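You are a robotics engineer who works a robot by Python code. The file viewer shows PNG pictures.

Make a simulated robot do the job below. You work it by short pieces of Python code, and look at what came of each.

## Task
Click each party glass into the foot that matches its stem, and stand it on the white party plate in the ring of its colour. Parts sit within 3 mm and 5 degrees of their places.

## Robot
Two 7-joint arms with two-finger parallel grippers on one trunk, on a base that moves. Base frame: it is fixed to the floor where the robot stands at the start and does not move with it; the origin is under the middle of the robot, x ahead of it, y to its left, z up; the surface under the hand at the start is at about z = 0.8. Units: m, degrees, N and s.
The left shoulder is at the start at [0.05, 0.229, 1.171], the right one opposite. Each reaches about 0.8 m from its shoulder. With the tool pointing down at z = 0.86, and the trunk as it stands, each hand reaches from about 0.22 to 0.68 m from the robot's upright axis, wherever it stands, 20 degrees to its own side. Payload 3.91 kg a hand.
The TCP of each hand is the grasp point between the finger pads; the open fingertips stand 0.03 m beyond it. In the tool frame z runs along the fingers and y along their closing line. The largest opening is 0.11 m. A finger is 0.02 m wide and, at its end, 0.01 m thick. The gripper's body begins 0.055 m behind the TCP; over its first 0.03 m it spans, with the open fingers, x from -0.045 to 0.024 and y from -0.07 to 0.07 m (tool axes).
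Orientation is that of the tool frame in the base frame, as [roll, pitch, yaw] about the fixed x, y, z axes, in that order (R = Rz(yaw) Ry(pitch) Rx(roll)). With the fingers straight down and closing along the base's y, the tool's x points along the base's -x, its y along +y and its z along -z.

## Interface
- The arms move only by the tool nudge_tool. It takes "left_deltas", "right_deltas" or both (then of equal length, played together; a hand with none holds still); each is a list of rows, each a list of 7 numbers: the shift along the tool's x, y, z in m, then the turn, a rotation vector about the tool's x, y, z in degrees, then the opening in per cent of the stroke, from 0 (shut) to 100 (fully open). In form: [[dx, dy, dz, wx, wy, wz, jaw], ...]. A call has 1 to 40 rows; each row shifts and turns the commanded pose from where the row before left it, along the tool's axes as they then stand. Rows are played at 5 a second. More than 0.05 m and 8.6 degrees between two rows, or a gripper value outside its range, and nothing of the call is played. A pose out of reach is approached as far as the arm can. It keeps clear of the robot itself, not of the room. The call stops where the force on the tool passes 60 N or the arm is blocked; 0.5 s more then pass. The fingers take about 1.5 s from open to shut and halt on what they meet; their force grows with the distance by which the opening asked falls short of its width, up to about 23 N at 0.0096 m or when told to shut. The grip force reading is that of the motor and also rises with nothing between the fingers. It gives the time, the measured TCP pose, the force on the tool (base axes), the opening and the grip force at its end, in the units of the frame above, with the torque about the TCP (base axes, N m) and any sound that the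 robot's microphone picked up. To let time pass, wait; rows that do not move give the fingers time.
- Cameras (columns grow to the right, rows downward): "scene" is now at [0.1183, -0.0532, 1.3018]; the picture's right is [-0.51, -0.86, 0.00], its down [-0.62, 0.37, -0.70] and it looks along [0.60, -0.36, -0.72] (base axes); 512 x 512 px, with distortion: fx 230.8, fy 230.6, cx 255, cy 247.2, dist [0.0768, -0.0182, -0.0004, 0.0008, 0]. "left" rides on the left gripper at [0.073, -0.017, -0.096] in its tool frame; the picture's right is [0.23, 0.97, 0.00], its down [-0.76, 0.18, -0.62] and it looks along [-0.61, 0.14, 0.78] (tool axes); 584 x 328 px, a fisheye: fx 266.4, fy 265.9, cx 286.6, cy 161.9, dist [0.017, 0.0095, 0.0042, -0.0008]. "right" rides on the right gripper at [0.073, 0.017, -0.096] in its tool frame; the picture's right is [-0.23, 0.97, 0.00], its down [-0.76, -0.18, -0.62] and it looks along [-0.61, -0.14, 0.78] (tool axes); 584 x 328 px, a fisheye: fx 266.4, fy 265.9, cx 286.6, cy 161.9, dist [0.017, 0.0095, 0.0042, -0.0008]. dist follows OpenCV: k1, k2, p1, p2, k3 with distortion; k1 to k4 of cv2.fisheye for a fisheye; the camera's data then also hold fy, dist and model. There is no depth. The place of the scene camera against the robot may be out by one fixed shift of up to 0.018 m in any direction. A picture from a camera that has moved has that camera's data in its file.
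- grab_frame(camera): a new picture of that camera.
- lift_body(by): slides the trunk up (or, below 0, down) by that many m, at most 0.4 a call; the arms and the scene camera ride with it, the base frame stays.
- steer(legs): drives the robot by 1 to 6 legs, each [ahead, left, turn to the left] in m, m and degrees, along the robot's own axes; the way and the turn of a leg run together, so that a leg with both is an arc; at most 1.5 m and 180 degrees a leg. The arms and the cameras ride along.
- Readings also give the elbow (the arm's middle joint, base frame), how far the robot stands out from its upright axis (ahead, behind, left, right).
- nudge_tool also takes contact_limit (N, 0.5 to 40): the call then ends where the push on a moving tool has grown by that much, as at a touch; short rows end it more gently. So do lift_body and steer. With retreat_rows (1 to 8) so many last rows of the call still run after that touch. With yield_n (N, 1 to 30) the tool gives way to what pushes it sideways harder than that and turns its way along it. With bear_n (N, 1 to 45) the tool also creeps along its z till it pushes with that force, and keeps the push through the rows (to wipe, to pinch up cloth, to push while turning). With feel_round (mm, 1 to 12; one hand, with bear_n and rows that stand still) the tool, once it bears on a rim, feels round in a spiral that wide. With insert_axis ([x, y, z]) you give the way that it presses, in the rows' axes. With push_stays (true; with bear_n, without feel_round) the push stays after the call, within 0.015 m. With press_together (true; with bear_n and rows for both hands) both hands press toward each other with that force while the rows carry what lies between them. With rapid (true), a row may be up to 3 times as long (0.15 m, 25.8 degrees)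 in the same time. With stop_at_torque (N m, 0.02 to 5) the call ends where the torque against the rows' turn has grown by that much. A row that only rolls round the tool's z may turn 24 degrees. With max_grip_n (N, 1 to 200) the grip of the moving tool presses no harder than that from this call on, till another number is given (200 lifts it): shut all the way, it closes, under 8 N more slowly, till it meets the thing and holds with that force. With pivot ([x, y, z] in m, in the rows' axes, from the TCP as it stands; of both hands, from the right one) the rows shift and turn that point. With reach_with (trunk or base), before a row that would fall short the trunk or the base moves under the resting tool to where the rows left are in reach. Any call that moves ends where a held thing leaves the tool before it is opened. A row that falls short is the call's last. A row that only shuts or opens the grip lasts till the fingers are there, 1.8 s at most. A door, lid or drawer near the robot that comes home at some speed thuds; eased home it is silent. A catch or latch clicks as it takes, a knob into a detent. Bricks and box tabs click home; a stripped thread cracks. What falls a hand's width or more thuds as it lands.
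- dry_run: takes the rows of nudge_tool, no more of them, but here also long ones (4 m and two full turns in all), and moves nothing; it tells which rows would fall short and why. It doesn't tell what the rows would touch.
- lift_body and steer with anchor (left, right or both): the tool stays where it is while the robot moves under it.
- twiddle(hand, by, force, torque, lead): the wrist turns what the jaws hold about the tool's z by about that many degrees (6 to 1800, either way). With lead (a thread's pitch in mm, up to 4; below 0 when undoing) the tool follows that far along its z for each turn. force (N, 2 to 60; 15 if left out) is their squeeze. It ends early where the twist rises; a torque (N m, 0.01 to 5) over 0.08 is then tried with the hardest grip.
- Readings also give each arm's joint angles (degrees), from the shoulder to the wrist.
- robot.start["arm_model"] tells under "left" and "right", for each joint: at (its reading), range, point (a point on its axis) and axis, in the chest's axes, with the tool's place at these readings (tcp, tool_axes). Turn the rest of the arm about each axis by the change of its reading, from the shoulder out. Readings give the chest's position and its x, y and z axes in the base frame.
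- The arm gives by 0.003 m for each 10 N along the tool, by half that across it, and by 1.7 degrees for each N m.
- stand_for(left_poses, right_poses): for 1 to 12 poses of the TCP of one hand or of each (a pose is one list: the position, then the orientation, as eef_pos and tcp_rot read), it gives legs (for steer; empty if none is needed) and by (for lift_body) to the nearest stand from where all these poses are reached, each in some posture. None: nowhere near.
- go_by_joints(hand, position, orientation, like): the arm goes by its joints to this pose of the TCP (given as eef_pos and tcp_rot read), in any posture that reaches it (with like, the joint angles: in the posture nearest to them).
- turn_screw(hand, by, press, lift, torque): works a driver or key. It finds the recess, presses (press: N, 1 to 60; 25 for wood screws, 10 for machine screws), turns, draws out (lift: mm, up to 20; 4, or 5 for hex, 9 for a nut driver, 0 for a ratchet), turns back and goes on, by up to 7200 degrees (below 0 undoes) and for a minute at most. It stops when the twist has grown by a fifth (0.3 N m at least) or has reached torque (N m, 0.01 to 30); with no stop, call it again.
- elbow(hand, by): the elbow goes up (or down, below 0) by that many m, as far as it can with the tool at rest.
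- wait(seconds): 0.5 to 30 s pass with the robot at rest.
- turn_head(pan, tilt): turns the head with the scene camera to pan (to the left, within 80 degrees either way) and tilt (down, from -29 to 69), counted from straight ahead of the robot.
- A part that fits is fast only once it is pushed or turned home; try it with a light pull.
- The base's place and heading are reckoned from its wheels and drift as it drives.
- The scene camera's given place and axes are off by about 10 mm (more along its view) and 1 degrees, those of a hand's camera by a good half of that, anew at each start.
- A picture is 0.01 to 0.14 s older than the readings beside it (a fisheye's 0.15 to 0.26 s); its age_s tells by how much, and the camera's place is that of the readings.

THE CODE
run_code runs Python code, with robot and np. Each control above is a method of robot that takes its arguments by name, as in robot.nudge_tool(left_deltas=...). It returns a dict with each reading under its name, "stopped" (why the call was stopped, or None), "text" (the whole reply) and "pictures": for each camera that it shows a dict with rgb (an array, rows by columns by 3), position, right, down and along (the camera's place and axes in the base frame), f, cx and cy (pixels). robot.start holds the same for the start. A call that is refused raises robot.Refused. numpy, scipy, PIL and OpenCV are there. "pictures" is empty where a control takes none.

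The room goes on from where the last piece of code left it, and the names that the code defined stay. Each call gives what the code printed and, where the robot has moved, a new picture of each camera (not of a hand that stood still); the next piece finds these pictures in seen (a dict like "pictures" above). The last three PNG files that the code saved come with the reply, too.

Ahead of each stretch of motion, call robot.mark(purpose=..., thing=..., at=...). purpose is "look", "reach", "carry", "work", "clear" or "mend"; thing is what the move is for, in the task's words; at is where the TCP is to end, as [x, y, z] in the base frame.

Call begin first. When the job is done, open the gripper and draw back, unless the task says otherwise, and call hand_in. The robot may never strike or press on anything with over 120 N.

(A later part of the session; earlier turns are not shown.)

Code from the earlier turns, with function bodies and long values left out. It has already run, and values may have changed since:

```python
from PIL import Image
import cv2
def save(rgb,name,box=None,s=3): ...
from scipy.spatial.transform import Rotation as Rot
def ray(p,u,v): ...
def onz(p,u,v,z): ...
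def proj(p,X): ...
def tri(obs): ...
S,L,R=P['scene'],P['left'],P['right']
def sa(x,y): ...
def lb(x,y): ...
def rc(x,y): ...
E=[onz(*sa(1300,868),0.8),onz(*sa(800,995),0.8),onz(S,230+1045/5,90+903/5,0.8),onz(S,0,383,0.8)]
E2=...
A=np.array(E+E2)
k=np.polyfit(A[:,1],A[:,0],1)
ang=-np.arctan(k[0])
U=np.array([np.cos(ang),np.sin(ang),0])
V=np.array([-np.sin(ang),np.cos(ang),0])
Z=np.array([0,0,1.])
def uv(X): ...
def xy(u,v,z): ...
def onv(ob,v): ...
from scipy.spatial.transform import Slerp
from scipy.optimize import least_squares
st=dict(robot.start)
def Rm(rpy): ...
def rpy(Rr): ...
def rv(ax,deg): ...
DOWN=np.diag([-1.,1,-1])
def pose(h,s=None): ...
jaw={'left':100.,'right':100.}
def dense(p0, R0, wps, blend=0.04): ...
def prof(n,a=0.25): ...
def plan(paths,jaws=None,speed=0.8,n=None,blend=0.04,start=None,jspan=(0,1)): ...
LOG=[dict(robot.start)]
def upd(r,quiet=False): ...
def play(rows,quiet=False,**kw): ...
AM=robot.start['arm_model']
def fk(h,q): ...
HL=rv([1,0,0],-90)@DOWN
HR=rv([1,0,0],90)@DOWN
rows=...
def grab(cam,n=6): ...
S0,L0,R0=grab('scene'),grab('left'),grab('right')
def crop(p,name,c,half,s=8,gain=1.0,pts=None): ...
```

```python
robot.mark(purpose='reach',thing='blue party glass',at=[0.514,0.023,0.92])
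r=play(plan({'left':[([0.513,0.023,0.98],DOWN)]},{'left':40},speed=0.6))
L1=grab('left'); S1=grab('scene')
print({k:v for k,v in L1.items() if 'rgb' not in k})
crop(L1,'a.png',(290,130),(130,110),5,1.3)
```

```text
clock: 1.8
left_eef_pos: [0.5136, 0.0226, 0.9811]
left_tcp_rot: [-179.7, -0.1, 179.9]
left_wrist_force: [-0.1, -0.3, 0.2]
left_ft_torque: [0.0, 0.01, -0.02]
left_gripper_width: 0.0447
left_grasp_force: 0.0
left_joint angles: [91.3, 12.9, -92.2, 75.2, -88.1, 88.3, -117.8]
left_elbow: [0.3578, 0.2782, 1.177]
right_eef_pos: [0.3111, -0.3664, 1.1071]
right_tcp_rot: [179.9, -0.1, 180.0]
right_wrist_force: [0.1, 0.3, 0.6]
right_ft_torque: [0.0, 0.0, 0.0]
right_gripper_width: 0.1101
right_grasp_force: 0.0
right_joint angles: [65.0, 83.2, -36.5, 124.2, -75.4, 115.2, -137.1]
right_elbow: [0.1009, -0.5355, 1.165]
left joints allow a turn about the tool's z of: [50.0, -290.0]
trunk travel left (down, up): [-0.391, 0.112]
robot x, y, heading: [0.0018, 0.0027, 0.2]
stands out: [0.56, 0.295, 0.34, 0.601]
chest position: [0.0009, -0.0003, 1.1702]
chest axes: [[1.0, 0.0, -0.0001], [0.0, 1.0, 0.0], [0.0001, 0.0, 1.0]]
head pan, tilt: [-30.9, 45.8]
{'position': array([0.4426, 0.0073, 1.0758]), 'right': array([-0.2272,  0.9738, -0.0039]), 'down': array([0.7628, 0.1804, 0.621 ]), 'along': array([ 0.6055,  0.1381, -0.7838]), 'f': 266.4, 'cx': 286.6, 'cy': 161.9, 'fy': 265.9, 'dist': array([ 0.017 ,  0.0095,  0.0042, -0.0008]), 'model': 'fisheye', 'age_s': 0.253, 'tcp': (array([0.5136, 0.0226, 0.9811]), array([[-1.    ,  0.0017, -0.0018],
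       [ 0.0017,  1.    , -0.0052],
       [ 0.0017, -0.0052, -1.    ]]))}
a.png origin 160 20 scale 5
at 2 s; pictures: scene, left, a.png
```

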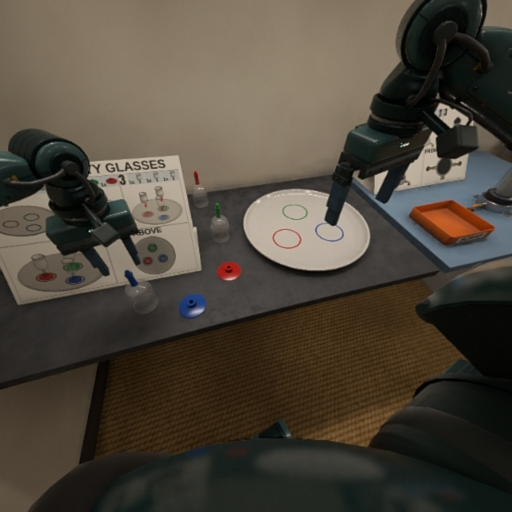

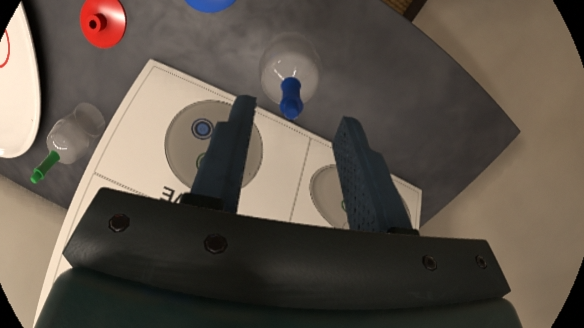

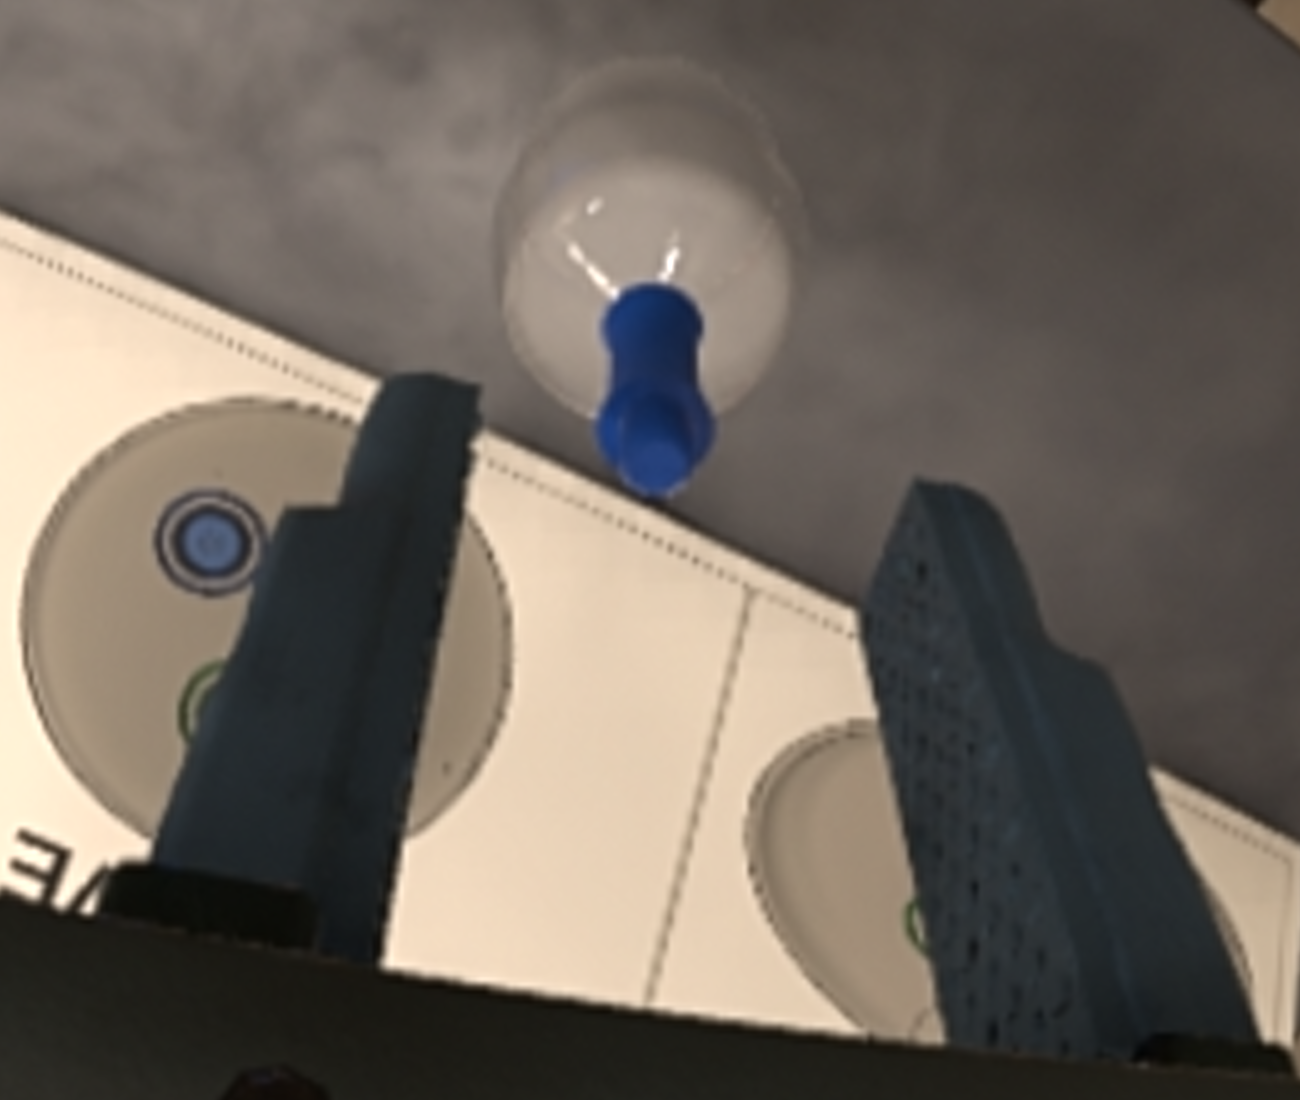

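```python
crop(S1,'a.png',(100,225),(100,80),7,1.4)
def tips(p,op):
    t,Rr=p['tcp']; return proj(p,np.array([t+Rr@np.array([sx*0.01,sy*op/2,0.03]) for sy in (-1,1) for sx in (1,-1)]))
print(tips(L1,0.0447),tips(L0,0.11),tips(R0,0.1101))
crop(L0,'b.png',(290,110),(150,100),5,1.6,tips(L0,0.11))
crop(R0,'c.png',(295,150),(150,100),5,1.6,tips(R0,0.1101))
for p in (L0,L1,R0):
    t,Rr=p['tcp']; print(Rr.T@(p['position']-t),Rr.T@p['right'],Rr.T@p['down'],Rr.T@p['along'])
```

```text
a.png origin 0 145 scale 7
[[246.9873  99.3667]
 [241.6034 131.3427]
 [329.9172 116.6942]
 [318.9643 146.2783]] [[185.6405  89.2432]
 [184.7085 121.4652]
 [382.236  129.3628]
 [368.8184 156.4145]] [[189.2022 131.5167]
 [202.7394 158.1601]
 [384.4176  90.9896]
 [385.6167 122.97  ]]
b.png origin 140 10 scale 5
c.png origin 145 50 scale 5
[ 0.0715 -0.0153 -0.0948] [ 0.226   0.9741 -0.0007] [-0.7617  0.1763 -0.6235] [-0.6072  0.1414  0.7819]
[ 0.0711 -0.0159 -0.0945] [ 0.2289  0.9734 -0.0008] [-0.7614  0.1785 -0.6233] [-0.6066  0.1433  0.782 ]
[ 0.0727  0.0173 -0.0949] [-0.2291  0.9734  0.0003] [-0.7602 -0.1786 -0.6247] [-0.608  -0.1434  0.7809]
at 2 s; pictures: a.png, b.png, c.png
```

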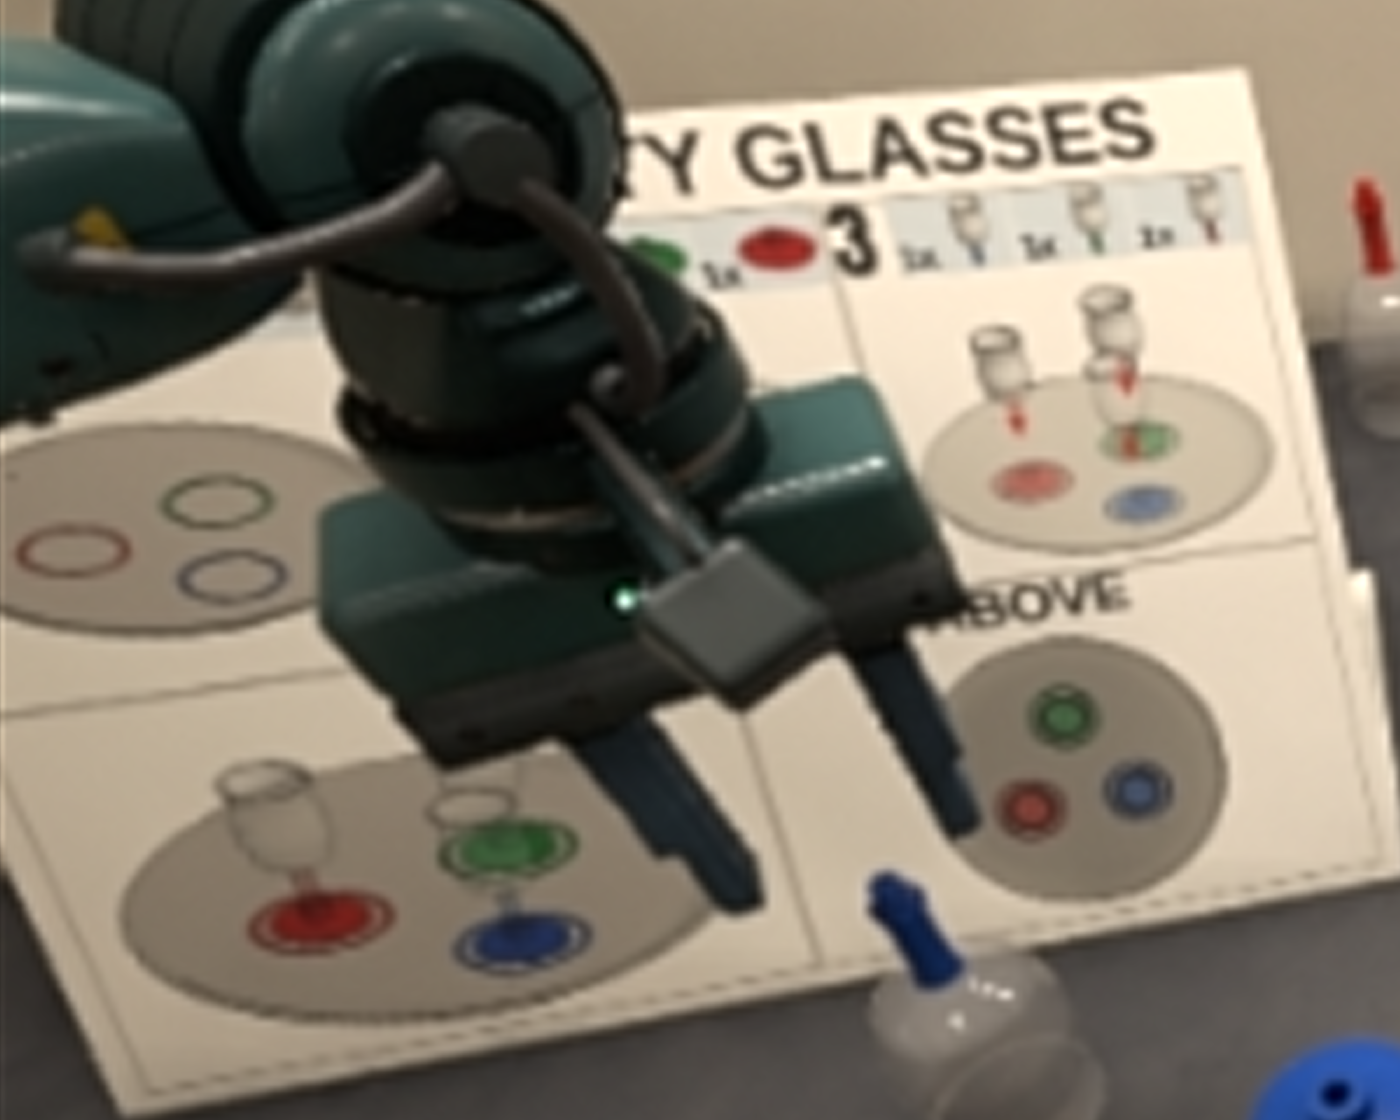

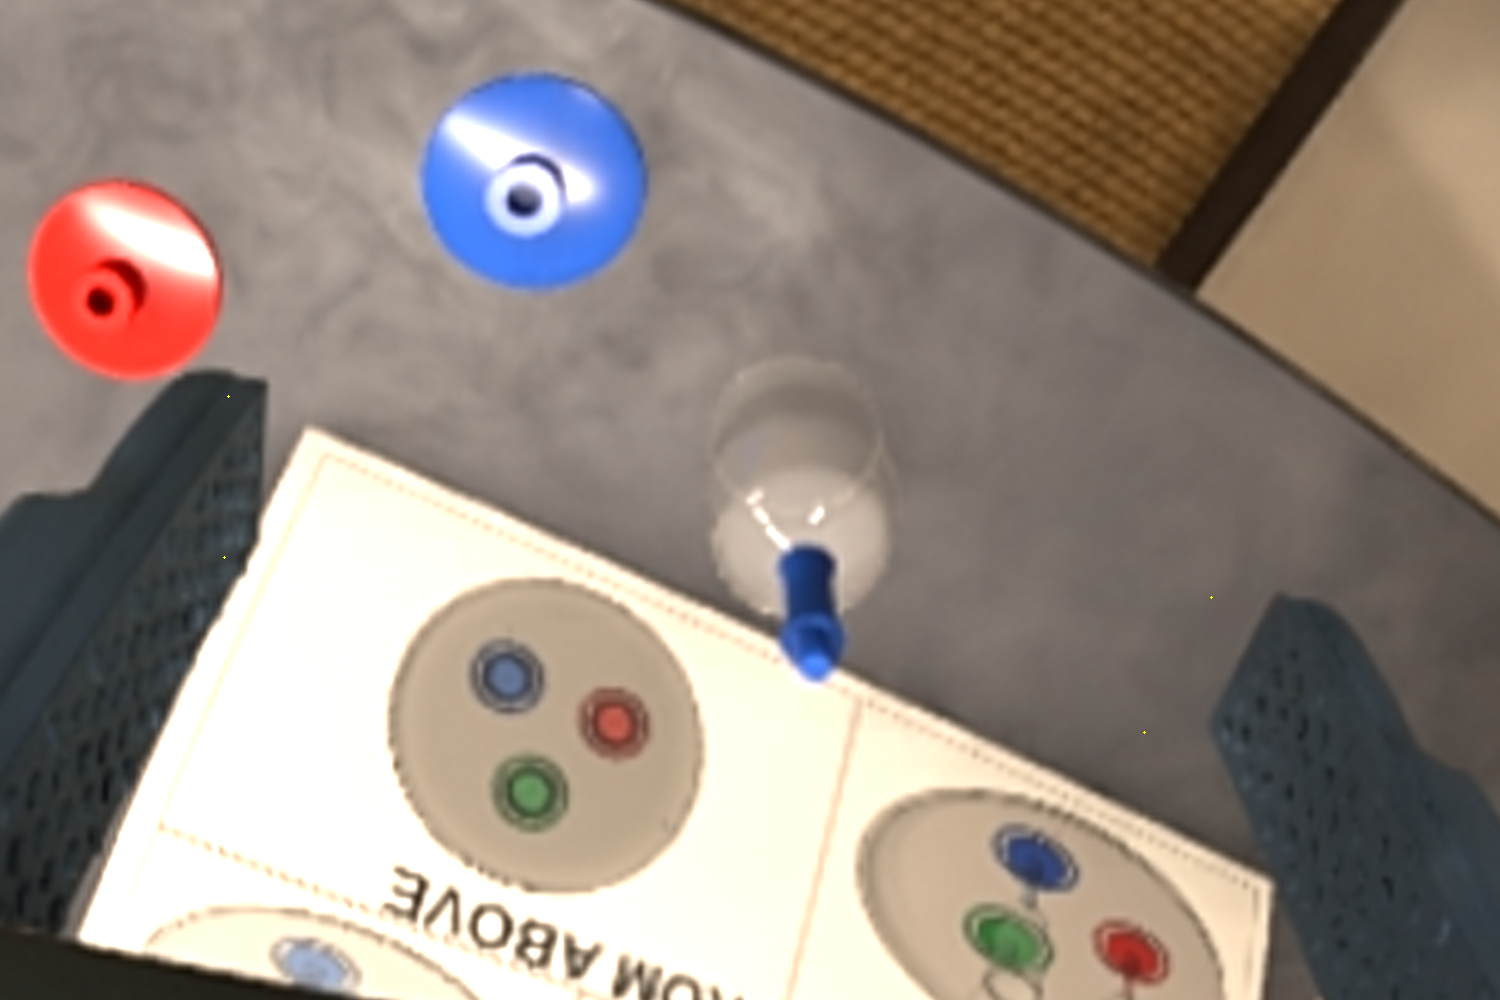

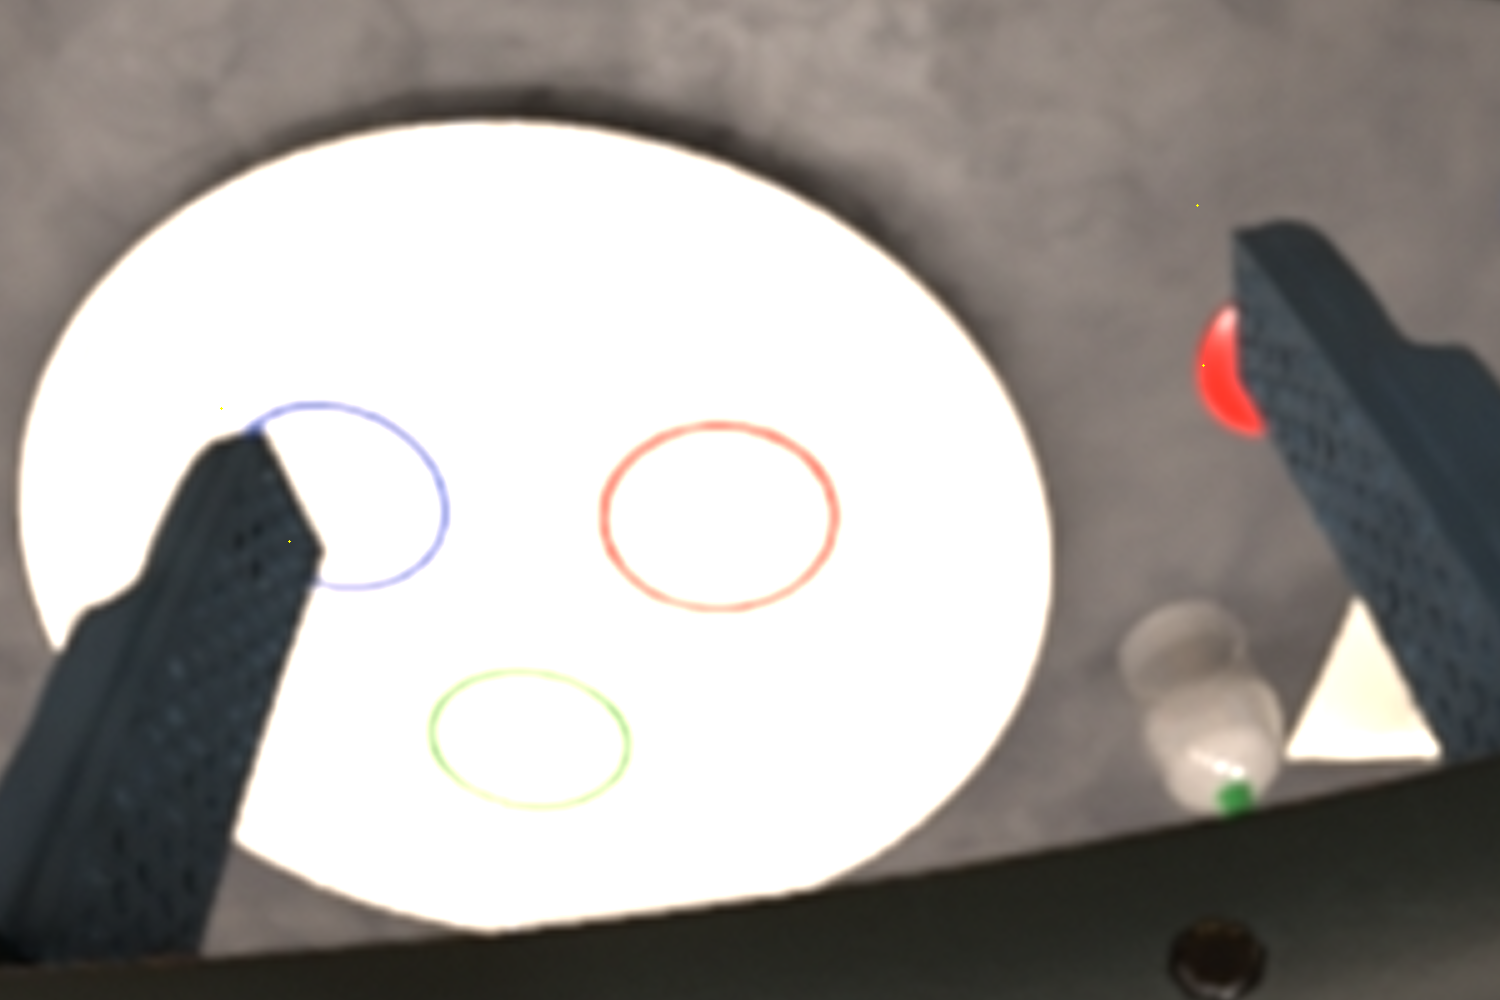

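```python
def montage(items,name,half=12,s=10,cols=5,gain=1.4):
    W=2*half*s; rowsn=(len(items)+cols-1)//cols
    M=np.zeros((rowsn*W,cols*W,3),np.uint8)
    for i,(lab,p,u,v) in enumerate(items):
        A=np.array([[s,0,-(u-half)*s],[0,s,-(v-half)*s]],float)
        im=cv2.warpAffine(p['rgbf'],A,(W,W),flags=cv2.INTER_CUBIC)
        im=np.clip(im*min(3,245/np.percentile(im,99)),0,255).astype(np.uint8)
        c=W//2
        for d in (-1,1):
            cv2.line(im,(c+d*4,c),(c+d*12,c),(255,255,0),1);cv2.line(im,(c,c+d*4),(c,c+d*12),(255,255,0),1)
        cv2.putText(im,lab,(3,14),cv2.FONT_HERSHEY_SIMPLEX,0.45,(255,0,255),1); im[0]=0; im[:,0]=0
        M[(i//cols)*W:(i//cols+1)*W,(i%cols)*W:(i%cols+1)*W]=im
    Image.fromarray(M).save(name)
PIC={'L0':L0,'L1':L1,'R0':R0,'S1':S1}
OBS={}
def ob(pic,name,u,v): OBS[(pic,name)]=(u,v)
for n,(x,y) in dict(bhole=(524,200),rhole=(100,300),cBR=(308,427),cBL=(1274,882),cb=(507,676),cr=(614,722),cg=(530,793)).items(): ob('L0',n,140+x/5,10+y/5)
ob('L0','btip',303.2,143.0);ob('L0','tcorner',472,141);ob('L0','rring',61.5,69);ob('L0','gring',35,109)
ob('L1','cb',160+212/5,20+542/5);ob('L1','btip',160+657/5,20+462/5);ob('L1','rhole',93,24);ob('L1','cBR',151,59);ob('L1','cBL',421,189);ob('L1','tcorner',520,131);ob('L1','gtip',34,180)
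ob('R0','bhole',467.2,91.8);ob('R0','btip',533.6,148);ob('R0','cBL',553,147);ob('R0','cr',485.2,161.8);ob('R0','rring',145+719/5,50+516/5);ob('R0','gring',145+530/5,50+738/5)
for n,(x,y) in dict(bhole=(1335,1093),cBL=(127,1117),cb=(1138,790),cr=(1031,809),cg=(1064,716),btip=(886,883)).items(): ob('S1',n,x/7,145+y/7)
ob('S1','rhole',228.2,266.8);ob('S1','cBR',200.8,270);ob('S1','gtip',216.7,203.5);ob('S1','rring',286.6,238.3);ob('S1','gring',294.6,211.5)
montage([(a+' '+b,PIC[a],*uv_) for (a,b),uv_ in OBS.items()],'a.png',half=10,cols=7)
```

```text
at 2 s; pictures: a.png
```

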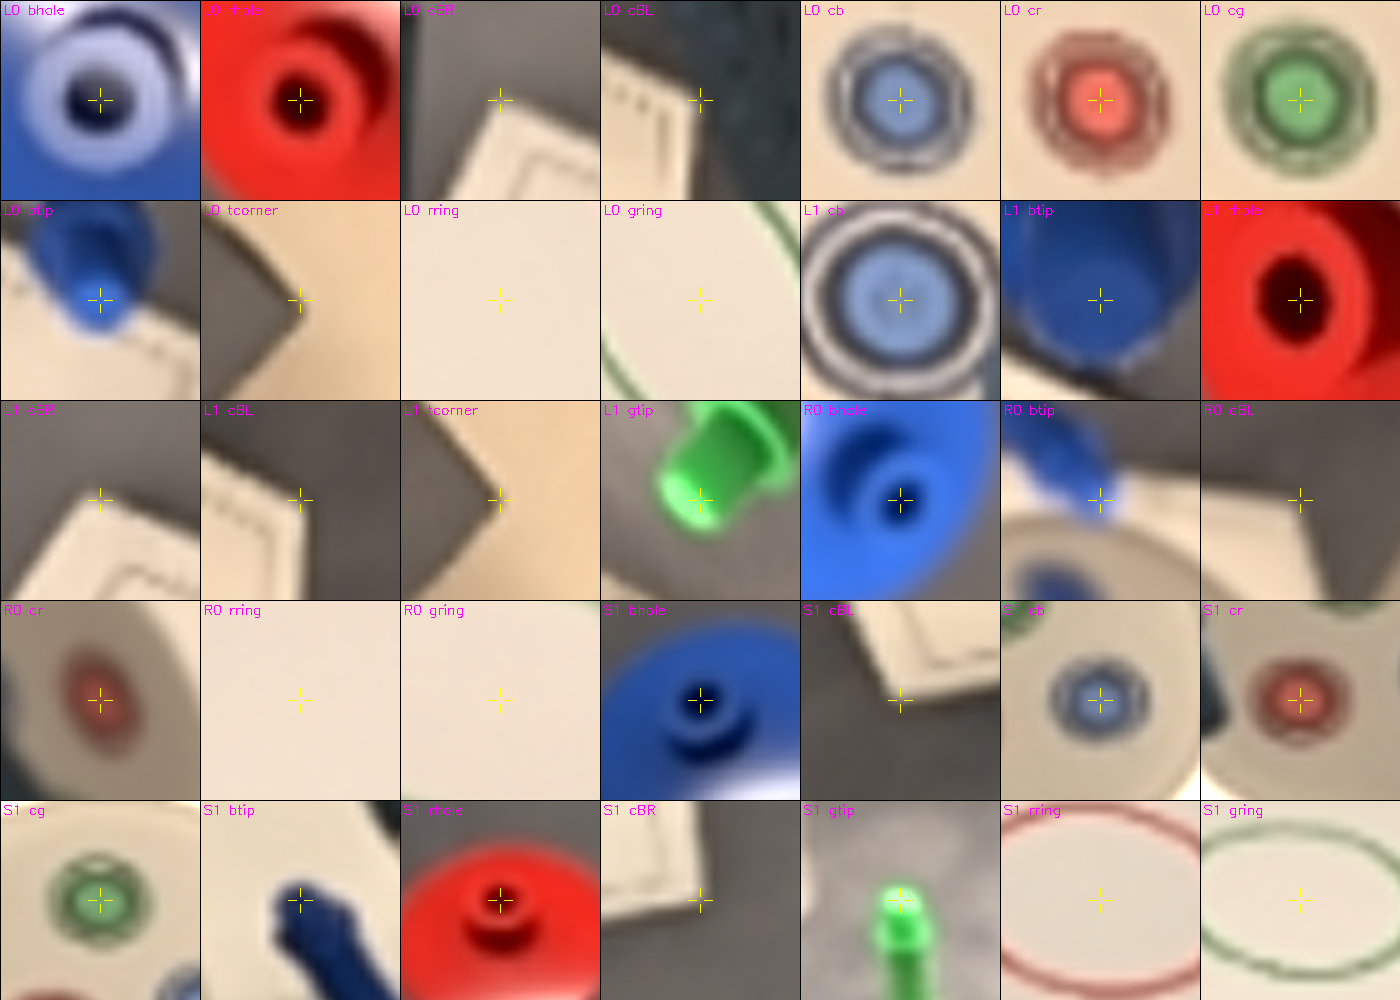

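```python
def adj(pic,n,du,dv): u,v=OBS[(pic,n)]; OBS[(pic,n)]=(u+du,v+dv)
adj('L0','tcorner',0.9,1.1);adj('L0','cBL',-0.3,-0.2);adj('L0','cBR',0,-0.2);adj('L0','cr',0.2,0.3);adj('L0','cg',0.1,-0.2)
adj('L1','rhole',-0.6,0);adj('L1','cBR',-1.1,-0.9);adj('L1','cBL',0.7,0);adj('L1','tcorner',0.2,0.2);adj('L1','gtip',-1.3,0.3);adj('L1','btip',0.3,0.7);adj('R0','cBL',-0.2,0.6);adj('S1','cBR',0.4,0.4)
def chroma(p,col):
    a=p['rgbf']; r,g,b=a[...,0],a[...,1],a[...,2]
    return {'r':r-(g+b)/2,'g':g-(r+b)/2,'b':b-(r+g)/2}[col].astype(np.float32)
def samp(im,q): return cv2.remap(im,q[:,0].astype(np.float32)[None],q[:,1].astype(np.float32)[None],cv2.INTER_CUBIC)[0]
def circfit(pts,r0=None):
    c=pts.mean(0)
    if r0: 
        f=least_squares(lambda x:np.hypot(*(pts-x).T)-r0,c,loss='cauchy',f_scale=0.0003); return f.x,r0,np.median(abs(f.fun))
    f=least_squares(lambda x:np.hypot(*(pts-x[:2]).T)-x[2],[*c,np.hypot(*(pts-c).T).mean()],loss='cauchy',f_scale=0.0003)
    return f.x[:2],f.x[2],np.median(abs(f.fun))
def ringfit(p,col,c,z,r0=0.04,w=0.008,fix=None,thr=15):
    ch=chroma(p,col); c=np.array(c[:2],float)
    for it in range(2):
        pts=[]; rr=np.linspace(r0-w,r0+w,81)
        for a in np.radians(np.arange(0,360,4)):
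            d=np.array([np.cos(a),np.sin(a)]); s=samp(ch,proj(p,np.c_[c+rr[:,None]*d,np.full(81,z)]))
            b=max(s[:6].mean(),s[-6:].mean()); pk=s.max()-b
            if pk<thr or abs(s[:6].mean()-s[-6:].mean())>0.3*pk: continue
            ww=np.maximum(s-b-0.3*pk,0); pts.append(c+d*(ww@rr/ww.sum()))
        pts=np.array(pts); c,rad,e=circfit(pts,fix)
    ringfit.pts=pts
    return np.array([*c,z]),rad,e,len(pts)
ob('S1','bring',329.5,232);ob('R0','bring',213,149.5)
for (a,b),q in list(OBS.items()):
    if b.endswith('ring'):
        c,rad,e,n=ringfit(PIC[a],b[0],onz(PIC[a],*q,0.805),0.805); print(a,b,c,rad,e,n); OBS[(a,b)]=tuple(proj(PIC[a],c)[0])
# finger corners: (hand, sx, sy, opening, u, v)
FC=[('L0',1,-1,0.11,140+267/5,10+381/5),('L0',1,1,0.11,140+1279/5,10+593/5),('L0',-1,1,0.11,140+1209/5,10+724/5),('L0',-1,-1,0.11,140+260/5,10+530/5),
    ('L1',1,1,0.0447,160+918/5,20+478/5),('L1',-1,1,0.0447,160+860/5,20+610/5),('L1',1,-1,0.0447,160+484/5,20+385/5),
    ('R0',1,-1,0.1101,145+260/5,50+428/5),('R0',-1,-1,0.1101,145+326/5,50+550/5),('R0',1,1,0.1101,145+1233/5,50+231/5),('R0',-1,1,0.1101,145+1238/5,50+378/5)]
CAL={k:np.zeros(6) for k in 'LRS'}
def corr(p,x):
    Rc=np.stack([p['right'],p['down'],p['along']],1); R2=Rc@Rot.from_rotvec(x[3:]).as_matrix()
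    q=dict(p); q['position']=p['position']+Rc@x[:3]; q['right'],q['down'],q['along']=R2.T; return q
def mount(k):
    ps=[p for n,p in PIC.items() if n[0]==k]
    t=np.mean([p['tcp'][1].T@(p['position']-p['tcp'][0]) for p in ps],0)
    Rr=Rot.from_matrix([p['tcp'][1].T@np.stack([p['right'],p['down'],p['along']],1) for p in ps]).mean().as_matrix()
    return t,Rr
def toolcam(k,p=None,cal=True):
    t,Rr=mount(k); q=dict(p or PIC[k+'0']); q['position']=t; q['right'],q['down'],q['along']=Rr.T
    return corr(q,CAL[k]) if cal else q
PTS={}
def BA(verbose=True):
    names=sorted({n for _,n in OBS if sum(1 for a,b in OBS if b==n)>1}); pics=sorted({a for a,_ in OBS if a[0]!='S'})
    for n in names:
        if n not in PTS: PTS[n]=tri([(PIC[a],*q) for (a,b),q in OBS.items() if b==n])[0]
    x0=np.concatenate([CAL['L'],CAL['R'],CAL['S'],[0.009,0.03],np.zeros(6*len(pics))]+[PTS[n] for n in names]); o=20+6*len(pics)
    TC={k:toolcam(k,cal=False) for k in 'LR'}
    grp={a:[(names.index(b),q,b) for (aa,b),q in OBS.items() if aa==a and b in names] for a in {a for a,_ in OBS}}
    def f(x,rep=False):
        C=dict(L=x[:6],R=x[6:12],S=x[12:18]); X=x[o:].reshape(-1,3); res=[]
        for a,g in sorted(grp.items()):
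            if not g: continue
            c=C[a[0]]+(x[20+6*pics.index(a):26+6*pics.index(a)] if a in pics else 0)
            e=proj(corr(PIC[a],c),X[[i for i,_,_ in g]])-np.array([q for _,q,_ in g]); res.append(e.ravel()/0.3)
            if rep: print(a,{n:round(float(np.linalg.norm(ee)),1) for (_,_,n),ee in zip(g,e)})
        for k in 'LR':
            F=[c for c in FC if c[0][0]==k]
            e=proj(corr(TC[k],C[k]),np.array([[c[1]*x[18],c[2]*c[3]/2,x[19]] for c in F]))-np.array([c[4:] for c in F]); res.append(e.ravel()/0.8)
            if rep: print(k,'fingers',np.linalg.norm(e,axis=1).round(1))
        for k,s in (('L',1),('R',1),('S',2)): res.append(C[k]/np.array([.004]*3+[.008]*3)/s)
        res.append((x[18:20]-[0.009,0.03])/0.001)
        res.append((x[20:o].reshape(-1,6)/np.array([.0005]*3+[.0015]*3)).ravel())
        return np.concatenate(res)
    s=least_squares(f,x0,loss='soft_l1',f_scale=2,x_scale=0.001); x=s.x
    CAL.update(L=x[:6],R=x[6:12],S=x[12:18]); sd=np.sqrt(np.diag(np.linalg.inv(s.jac.T@s.jac)))
    for i,n in enumerate(names): PTS[n]=x[o+3*i:o+3*i+3]
    BA.pic={a:x[20+6*i:26+6*i] for i,a in enumerate(pics)}
    if verbose:
        f(x,True); print(CAL,x[18:20],sd[:12])
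        for i,n in enumerate(names): print(n,PTS[n],sd[o+3*i:o+3*i+3])
BA()
def cc(n): return corr(PIC[n],CAL[n[0]]+BA.pic.get(n,0))
print('stem base',tri([(cc('L0'),301.5,123.5),(cc('L1'),160+653/5,20+328/5),(cc('R0'),519.5,133.5)]))
print('collar',tri([(cc('L0'),302.6,137.8),(cc('L1'),160+656/5,20+434/5),(cc('R0'),530.6,144.6)]))
print('rim',tri([(cc('L0'),299.2,97),(cc('R0'),495.5,110.5),(cc('S1'),728/5-.4,140+815/5-.4)]))
```

```text
L0 rring [ 0.5673 -0.4046  0.805 ] 0.0 0.0 1
code9:10: RuntimeWarning: Mean of empty slice.
  c=pts.mean(0)
numpy/_core/_methods.py:144: RuntimeWarning: invalid value encountered in scalar divide
  ret = ret.dtype.type(ret / rcount)
Traceback (most recent call last):
  File "code9", line 30, in <module>
    c,rad,e,n=ringfit(PIC[a],b[0],onz(PIC[a],*q,0.805),0.805); print(a,b,c,rad,e,n); OBS[(a,b)]=tuple(proj(PIC[a],c)[0])
              ~~~~~~~^^^^^^^^^^^^^^^^^^^^^^^^^^^^^^^^^^^^^^^^
  File "code9", line 24, in ringfit
    pts=np.array(pts); c,rad,e=circfit(pts,fix)
                               ~~~~~~~^^^^^^^^^
  File "code9", line 13, in circfit
    f=least_squares(lambda x:np.hypot(*(pts-x[:2]).T)-x[2],[*c,np.hypot(*(pts-c).T).mean()],loss='cauchy',f_scale=0.0003)
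                                                           ^^^^^^^^^^^^^^^^^^^^^^^^^^^^^^^^
TypeError: Value after * must be an iterable, not numpy.float64
at 2 s; pictures: none, as the robot has not moved
```

```python
def ringfit(p,col,c,z,r0=0.04,w=0.016,fix=None,thr=8):
    ch=-p['rgbf'][...,{'r':1,'g':0,'b':0}[col]].astype(np.float32).copy(); c=np.array(c[:2],float)
    for it in range(2):
        pts=[]; rr=np.linspace(r0-w,r0+w,121)
        for a in np.radians(np.arange(0,360,4)):
            d=np.array([np.cos(a),np.sin(a)]); s=samp(ch,proj(p,np.c_[c+rr[:,None]*d,np.full(121,z)]))
            b=max(s[:6].mean(),s[-6:].mean()); pk=s.max()-b
            if pk<thr*3 or abs(s[:6].mean()-s[-6:].mean())>0.3*pk: continue
            ww=np.maximum(s-b-0.3*pk,0); pts.append(c+d*(ww@rr/ww.sum()))
        pts=np.array(pts); c,rad,e=circfit(pts,fix)
    ringfit.pts=pts
    return np.array([*c,z]),rad,e,len(pts)
ob('L0','rring',61.5,69)
for (a,b),q in list(OBS.items()):
    if b.endswith('ring'):
        c,rad,e,n=ringfit(PIC[a],b[0],onz(PIC[a],*q,0.805),0.805); print(a,b,c,rad,e,n); OBS[(a,b)]=tuple(proj(PIC[a],c)[0])
FC=[('L0',1,-1,0.11,140+267/5,10+381/5),('L0',1,1,0.11,140+1279/5,10+593/5),('L0',-1,1,0.11,140+1209/5,10+724/5),('L0',-1,-1,0.11,140+260/5,10+530/5),
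    ('L1',1,1,0.0447,160+918/5,20+478/5),('L1',-1,1,0.0447,160+860/5,20+610/5),('L1',1,-1,0.0447,160+484/5,20+385/5),
    ('R0',1,-1,0.1101,145+260/5,50+428/5),('R0',-1,-1,0.1101,145+326/5,50+550/5),('R0',1,1,0.1101,145+1233/5,50+231/5),('R0',-1,1,0.1101,145+1238/5,50+378/5)]
CAL={k:np.zeros(6) for k in 'LRS'}
def corr(p,x):
    Rc=np.stack([p['right'],p['down'],p['along']],1); R2=Rc@Rot.from_rotvec(x[3:]).as_matrix()
    q=dict(p); q['position']=p['position']+Rc@x[:3]; q['right'],q['down'],q['along']=R2.T; return q
def mount(k):
    ps=[p for n,p in PIC.items() if n[0]==k]
    t=np.mean([p['tcp'][1].T@(p['position']-p['tcp'][0]) for p in ps],0)
    Rr=Rot.from_matrix([p['tcp'][1].T@np.stack([p['right'],p['down'],p['along']],1) for p in ps]).mean().as_matrix()
    return t,Rr
def toolcam(k,p=None,cal=True):
    t,Rr=mount(k); q=dict(p or PIC[k+'0']); q['position']=t; q['right'],q['down'],q['along']=Rr.T
    return corr(q,CAL[k]) if cal else q
PTS={}
def BA(verbose=True):
    names=sorted({n for _,n in OBS if sum(1 for a,b in OBS if b==n)>1}); pics=sorted({a for a,_ in OBS if a[0]!='S'})
    for n in names:
        if n not in PTS: PTS[n]=tri([(PIC[a],*q) for (a,b),q in OBS.items() if b==n])[0]
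    x0=np.concatenate([CAL['L'],CAL['R'],CAL['S'],[0.009,0.03],np.zeros(6*len(pics))]+[PTS[n] for n in names]); o=20+6*len(pics)
    TC={k:toolcam(k,cal=False) for k in 'LR'}
    grp={a:[(names.index(b),q,b) for (aa,b),q in OBS.items() if aa==a and b in names] for a in {a for a,_ in OBS}}
    def f(x,rep=False):
        C=dict(L=x[:6],R=x[6:12],S=x[12:18]); X=x[o:].reshape(-1,3); res=[]
        for a,g in sorted(grp.items()):
            if not g: continue
            c=C[a[0]]+(x[20+6*pics.index(a):26+6*pics.index(a)] if a in pics else 0)
            e=proj(corr(PIC[a],c),X[[i for i,_,_ in g]])-np.array([q for _,q,_ in g]); res.append(e.ravel()/0.3)
            if rep: print(a,{n:round(float(np.linalg.norm(ee)),1) for (_,_,n),ee in zip(g,e)})
        for k in 'LR':
            F=[c for c in FC if c[0][0]==k]
            e=proj(corr(TC[k],C[k]),np.array([[c[1]*x[18],c[2]*c[3]/2,x[19]] for c in F]))-np.array([c[4:] for c in F]); res.append(e.ravel()/0.8)
            if rep: print(k,'fingers',np.linalg.norm(e,axis=1).round(1))
        for k,s in (('L',1),('R',1),('S',2)): res.append(C[k]/np.array([.004]*3+[.008]*3)/s)
        res.append((x[18:20]-[0.009,0.03])/0.001)
        res.append((x[20:o].reshape(-1,6)/np.array([.0005]*3+[.0015]*3)).ravel())
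        return np.concatenate(res)
    s=least_squares(f,x0,loss='soft_l1',f_scale=2,x_scale=0.001); x=s.x
    CAL.update(L=x[:6],R=x[6:12],S=x[12:18]); sd=np.sqrt(np.diag(np.linalg.inv(s.jac.T@s.jac)))
    for i,n in enumerate(names): PTS[n]=x[o+3*i:o+3*i+3]
    BA.pic={a:x[20+6*i:26+6*i] for i,a in enumerate(pics)}
    if verbose:
        f(x,True); print(CAL,x[18:20],sd[:12])
        for i,n in enumerate(names): print(n,PTS[n],sd[o+3*i:o+3*i+3])
BA()
def cc(n): return corr(PIC[n],CAL[n[0]]+BA.pic.get(n,0))
print('stem base',tri([(cc('L0'),301.5,123.5),(cc('L1'),160+653/5,20+328/5),(cc('R0'),519.5,133.5)]))
print('collar',tri([(cc('L0'),302.6,137.8),(cc('L1'),160+656/5,20+434/5),(cc('R0'),530.6,144.6)]))
print('rim',tri([(cc('L0'),299.2,97),(cc('R0'),495.5,110.5),(cc('S1'),728/5-.4,140+815/5-.4)]))
```

```text
L0 rring [ 0.5256 -0.4165  0.805 ] 0.043696867283832576 0.00012595494516365324 90
L0 gring [ 0.6251 -0.5253  0.805 ] 0.04353907644680566 0.0001583090236862983 90
R0 rring [ 0.5301 -0.4134  0.805 ] 0.04291128679912712 8.795457893102931e-05 90
R0 gring [ 0.6279 -0.5204  0.805 ] 0.04269942307724273 0.00010433891423325056 90
S1 rring [ 0.5173 -0.4057  0.805 ] 0.04200203714298507 0.00024147413621185276 90
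S1 gring [ 0.6129 -0.5103  0.805 ] 0.041659787765471655 0.0002943195440899618 90
S1 bring [ 0.4726 -0.5391  0.805 ] 0.0415366516122074 0.00026844837295252055 79
R0 bring [ 0.4866 -0.5523  0.805 ] 0.04269886788142557 8.746945047418547e-05 59
L0 {'bhole': 0.0, 'rhole': 0.3, 'cBR': 0.1, 'cBL': 0.3, 'cb': 0.2, 'cr': 0.2, 'cg': 0.0, 'btip': 0.2, 'tcorner': 0.0, 'rring': 0.1, 'gring': 0.0}
L1 {'cb': 0.1, 'btip': 0.1, 'rhole': 0.1, 'cBR': 0.1, 'cBL': 0.3, 'tcorner': 0.0, 'gtip': 0.1}
R0 {'bhole': 0.0, 'btip': 0.1, 'cBL': 0.2, 'cr': 0.3, 'rring': 0.1, 'gring': 0.0, 'bring': 0.0}
S1 {'bhole': 0.1, 'cBL': 0.1, 'cb': 0.2, 'cr': 0.1, 'cg': 0.0, 'btip': 0.4, 'rhole': 0.3, 'cBR': 0.4, 'gtip': 0.1, 'rring': 0.2, 'gring': 0.1, 'bring': 0.1}
L fingers [0.3 0.1 1.2 0.9 1.1 1.1 0.5]
R fingers [0.5 0.6 0.3 0.5]
{'L': array([-0.0066, -0.0007,  0.0054, -0.01  ,  0.0021,  0.001 ]), 'R': array([-0.0028, -0.0028, -0.0009, -0.0071, -0.0106, -0.0001]), 'S': array([-0.003 , -0.0131, -0.014 , -0.0049,  0.0063, -0.0135])} [0.0091 0.0299] [0.0006 0.0009 0.0009 0.0048 0.0038 0.0027 0.0006 0.0009 0.001  0.0046
 0.0034 0.0024]
bhole [ 0.46   -0.0738  0.8084] [0.0012 0.001  0.002 ]
bring [ 0.4894 -0.5648  0.7988] [0.0037 0.0032 0.0056]
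btip [0.5268 0.0233 0.9179] [0.0011 0.0006 0.0021]
cBL [0.6751 0.2811 0.7895] [0.0036 0.0037 0.0044]
cBR [ 0.5547 -0.1353  0.7891] [0.0017 0.0013 0.0026]
cb [ 0.6057 -0.053   0.8388] [0.0021 0.001  0.003 ]
cg [ 0.6245 -0.0392  0.871 ] [0.0055 0.001  0.006 ]
cr [ 0.6164 -0.0157  0.8389] [0.0018 0.0011 0.0025]
gring [ 0.6375 -0.5347  0.7958] [0.003  0.002  0.0034]
gtip [ 0.6587 -0.245   0.9185] [0.0021 0.0018 0.0022]
rhole [ 0.5137 -0.2035  0.8052] [0.0016 0.0014 0.0024]
rring [ 0.5357 -0.4235  0.7968] [0.0021 0.0014 0.0027]
tcorner [0.524  0.4193 0.7795] [0.0023 0.0055 0.0047]
stem base (array([0.5258, 0.0231, 0.8734]), [0.0004, 0.0003, 0.0002])
collar (array([0.5262, 0.0231, 0.9087]), [0.0008, 0.0008, 0.0002])
rim (array([0.526 , 0.0241, 0.7883]), [0.0006, 0.0007, 0.0013])
at 2 s; pictures: none, as the robot has not moved
```

```python
robot.mark(purpose='reach',thing='blue party glass',at=[0.526,0.023,0.912])
r=play(plan({'left':[([0.526,0.0233,0.912],DOWN)]},{'left':30},speed=0.4))
L2=PIC['L2']=grab('left')
crop(L2,'a.png',(300,130),(130,110),5,1.3,proj(corr(L2,CAL['L']),[PTS['btip'],[0.5258,0.0231,0.8734]]))
```

```text
clock: 3.4
left_eef_pos: [0.5253, 0.0237, 0.9108]
left_tcp_rot: [179.7, 0.2, -180.0]
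left_wrist_force: [-0.3, 0.3, 0.2]
left_ft_torque: [-0.02, 0.03, 0.02]
left_gripper_width: 0.032
left_grasp_force: 0.0
left_joint angles: [85.1, 10.9, -95.8, 70.3, -92.7, 82.3, -120.2]
left_elbow: [0.3565, 0.2694, 1.1412]
right_eef_pos: [0.3111, -0.3664, 1.1072]
right_tcp_rot: [179.9, -0.1, 180.0]
right_wrist_force: [-0.1, -0.8, 0.1]
right_ft_torque: [0.01, 0.05, -0.01]
right_gripper_width: 0.1101
right_grasp_force: 0.2
right_joint angles: [65.0, 83.2, -36.5, 124.2, -75.4, 115.2, -137.1]
right_elbow: [0.1009, -0.5355, 1.165]
left joints allow a turn about the tool's z of: [50.0, -290.0]
trunk travel left (down, up): [-0.391, 0.112]
robot x, y, heading: [0.0018, 0.0027, 0.2]
stands out: [0.571, 0.295, 0.333, 0.601]
chest position: [0.0009, -0.0003, 1.1702]
chest axes: [[1.0, 0.0, 0.0], [0.0, 1.0, 0.0], [0.0, 0.0, 1.0]]
head pan, tilt: [-30.9, 45.8]
a.png origin 170 20 scale 5
at 3 s; pictures: scene, left, a.png
```

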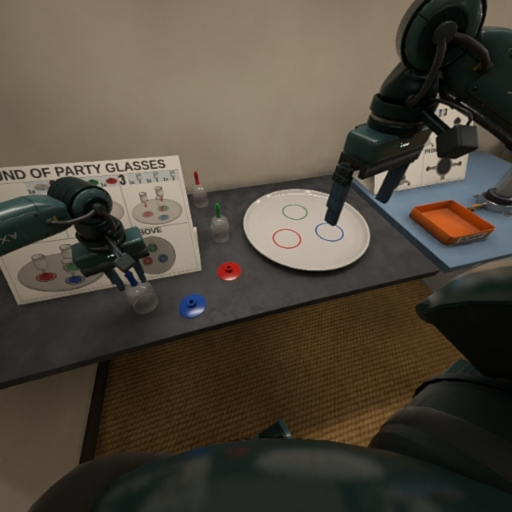

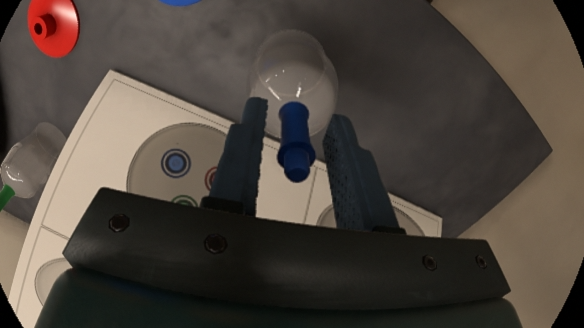

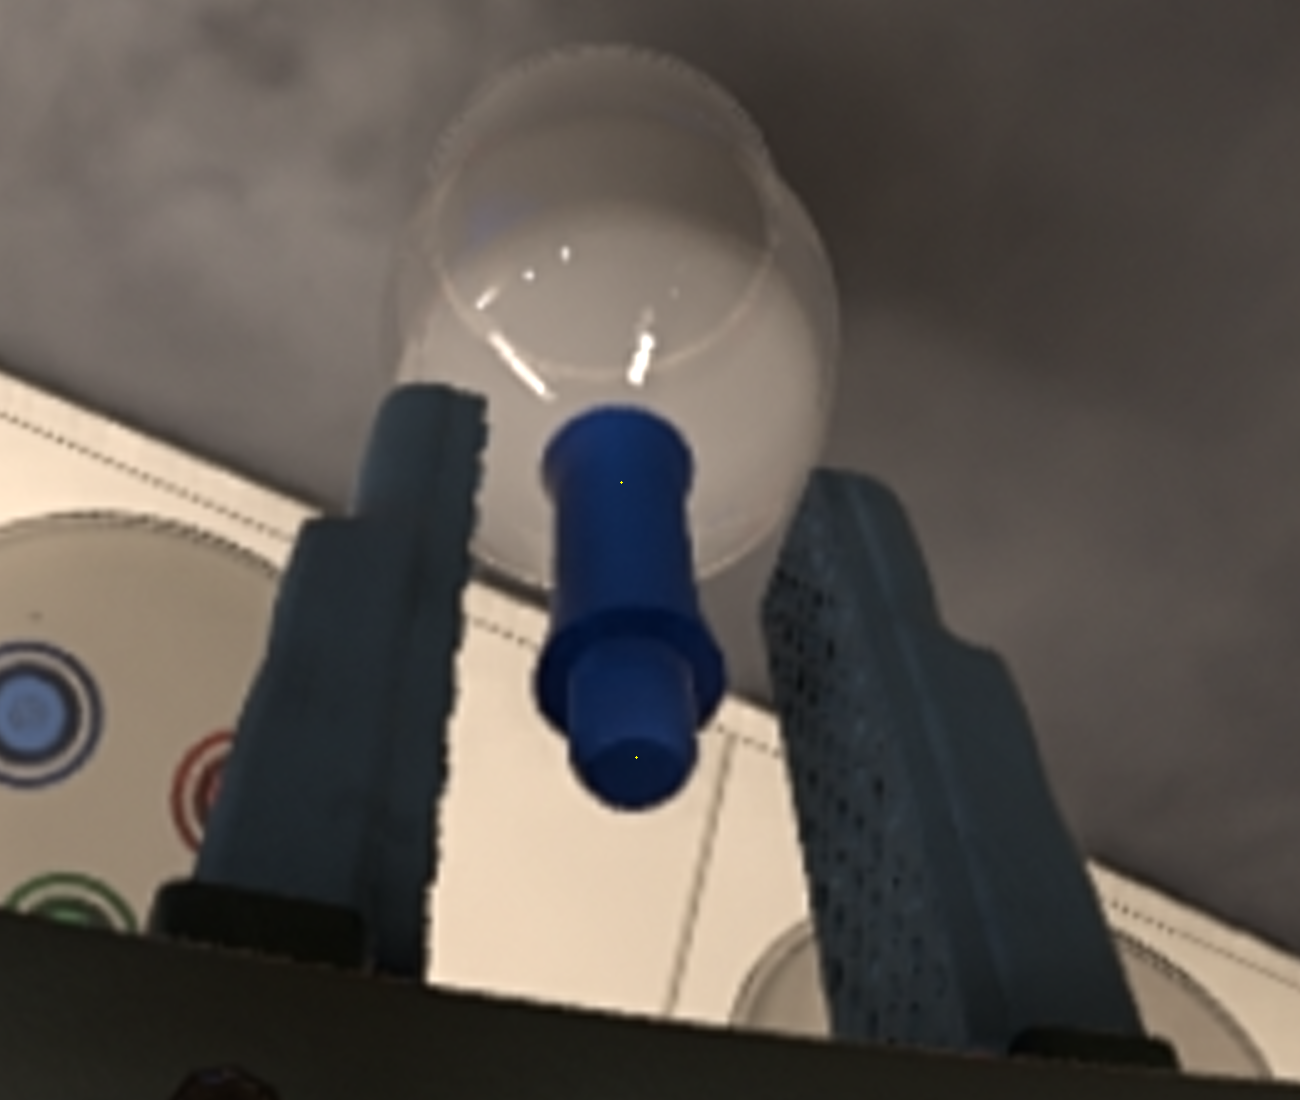

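```python
ob('L2','btip',170+633/5,20+773/5);ob('L2','cb',170+27/5,20+713/5)
for n in ('rhole','cBR','cBL','tcorner'): ob('L2',n,*proj(corr(L2,CAL['L']),PTS[n])[0])
ob('L2','bbase',170+618/5,20+472/5);ob('L1','bbase',160+653/5,20+328/5);ob('L0','bbase',301.5,123.5)
ob('L2','bcol',170+630/5,20+684/5);ob('L1','bcol',160+656/5,20+430/5);ob('L0','bcol',302.6,137.8)
ob('L2','brim',170+600/5,20+214/5);ob('L0','brim',299.2,97);ob('R0','brim',495.5,110.5)
FC+= [('L2',1,1,0.032,170+813/5,20+467/5),('L2',-1,1,0.032,170+760/5,20+600/5),('L2',1,-1,0.032,170+488/5,20+397/5)]
montage([(a+' '+b,PIC[a],*uv_) for (a,b),uv_ in OBS.items() if a=='L2' or b in('bbase','bcol','btip')],'a.png',half=20,s=7,cols=5)
```

```text
at 3 s; pictures: a.png
```

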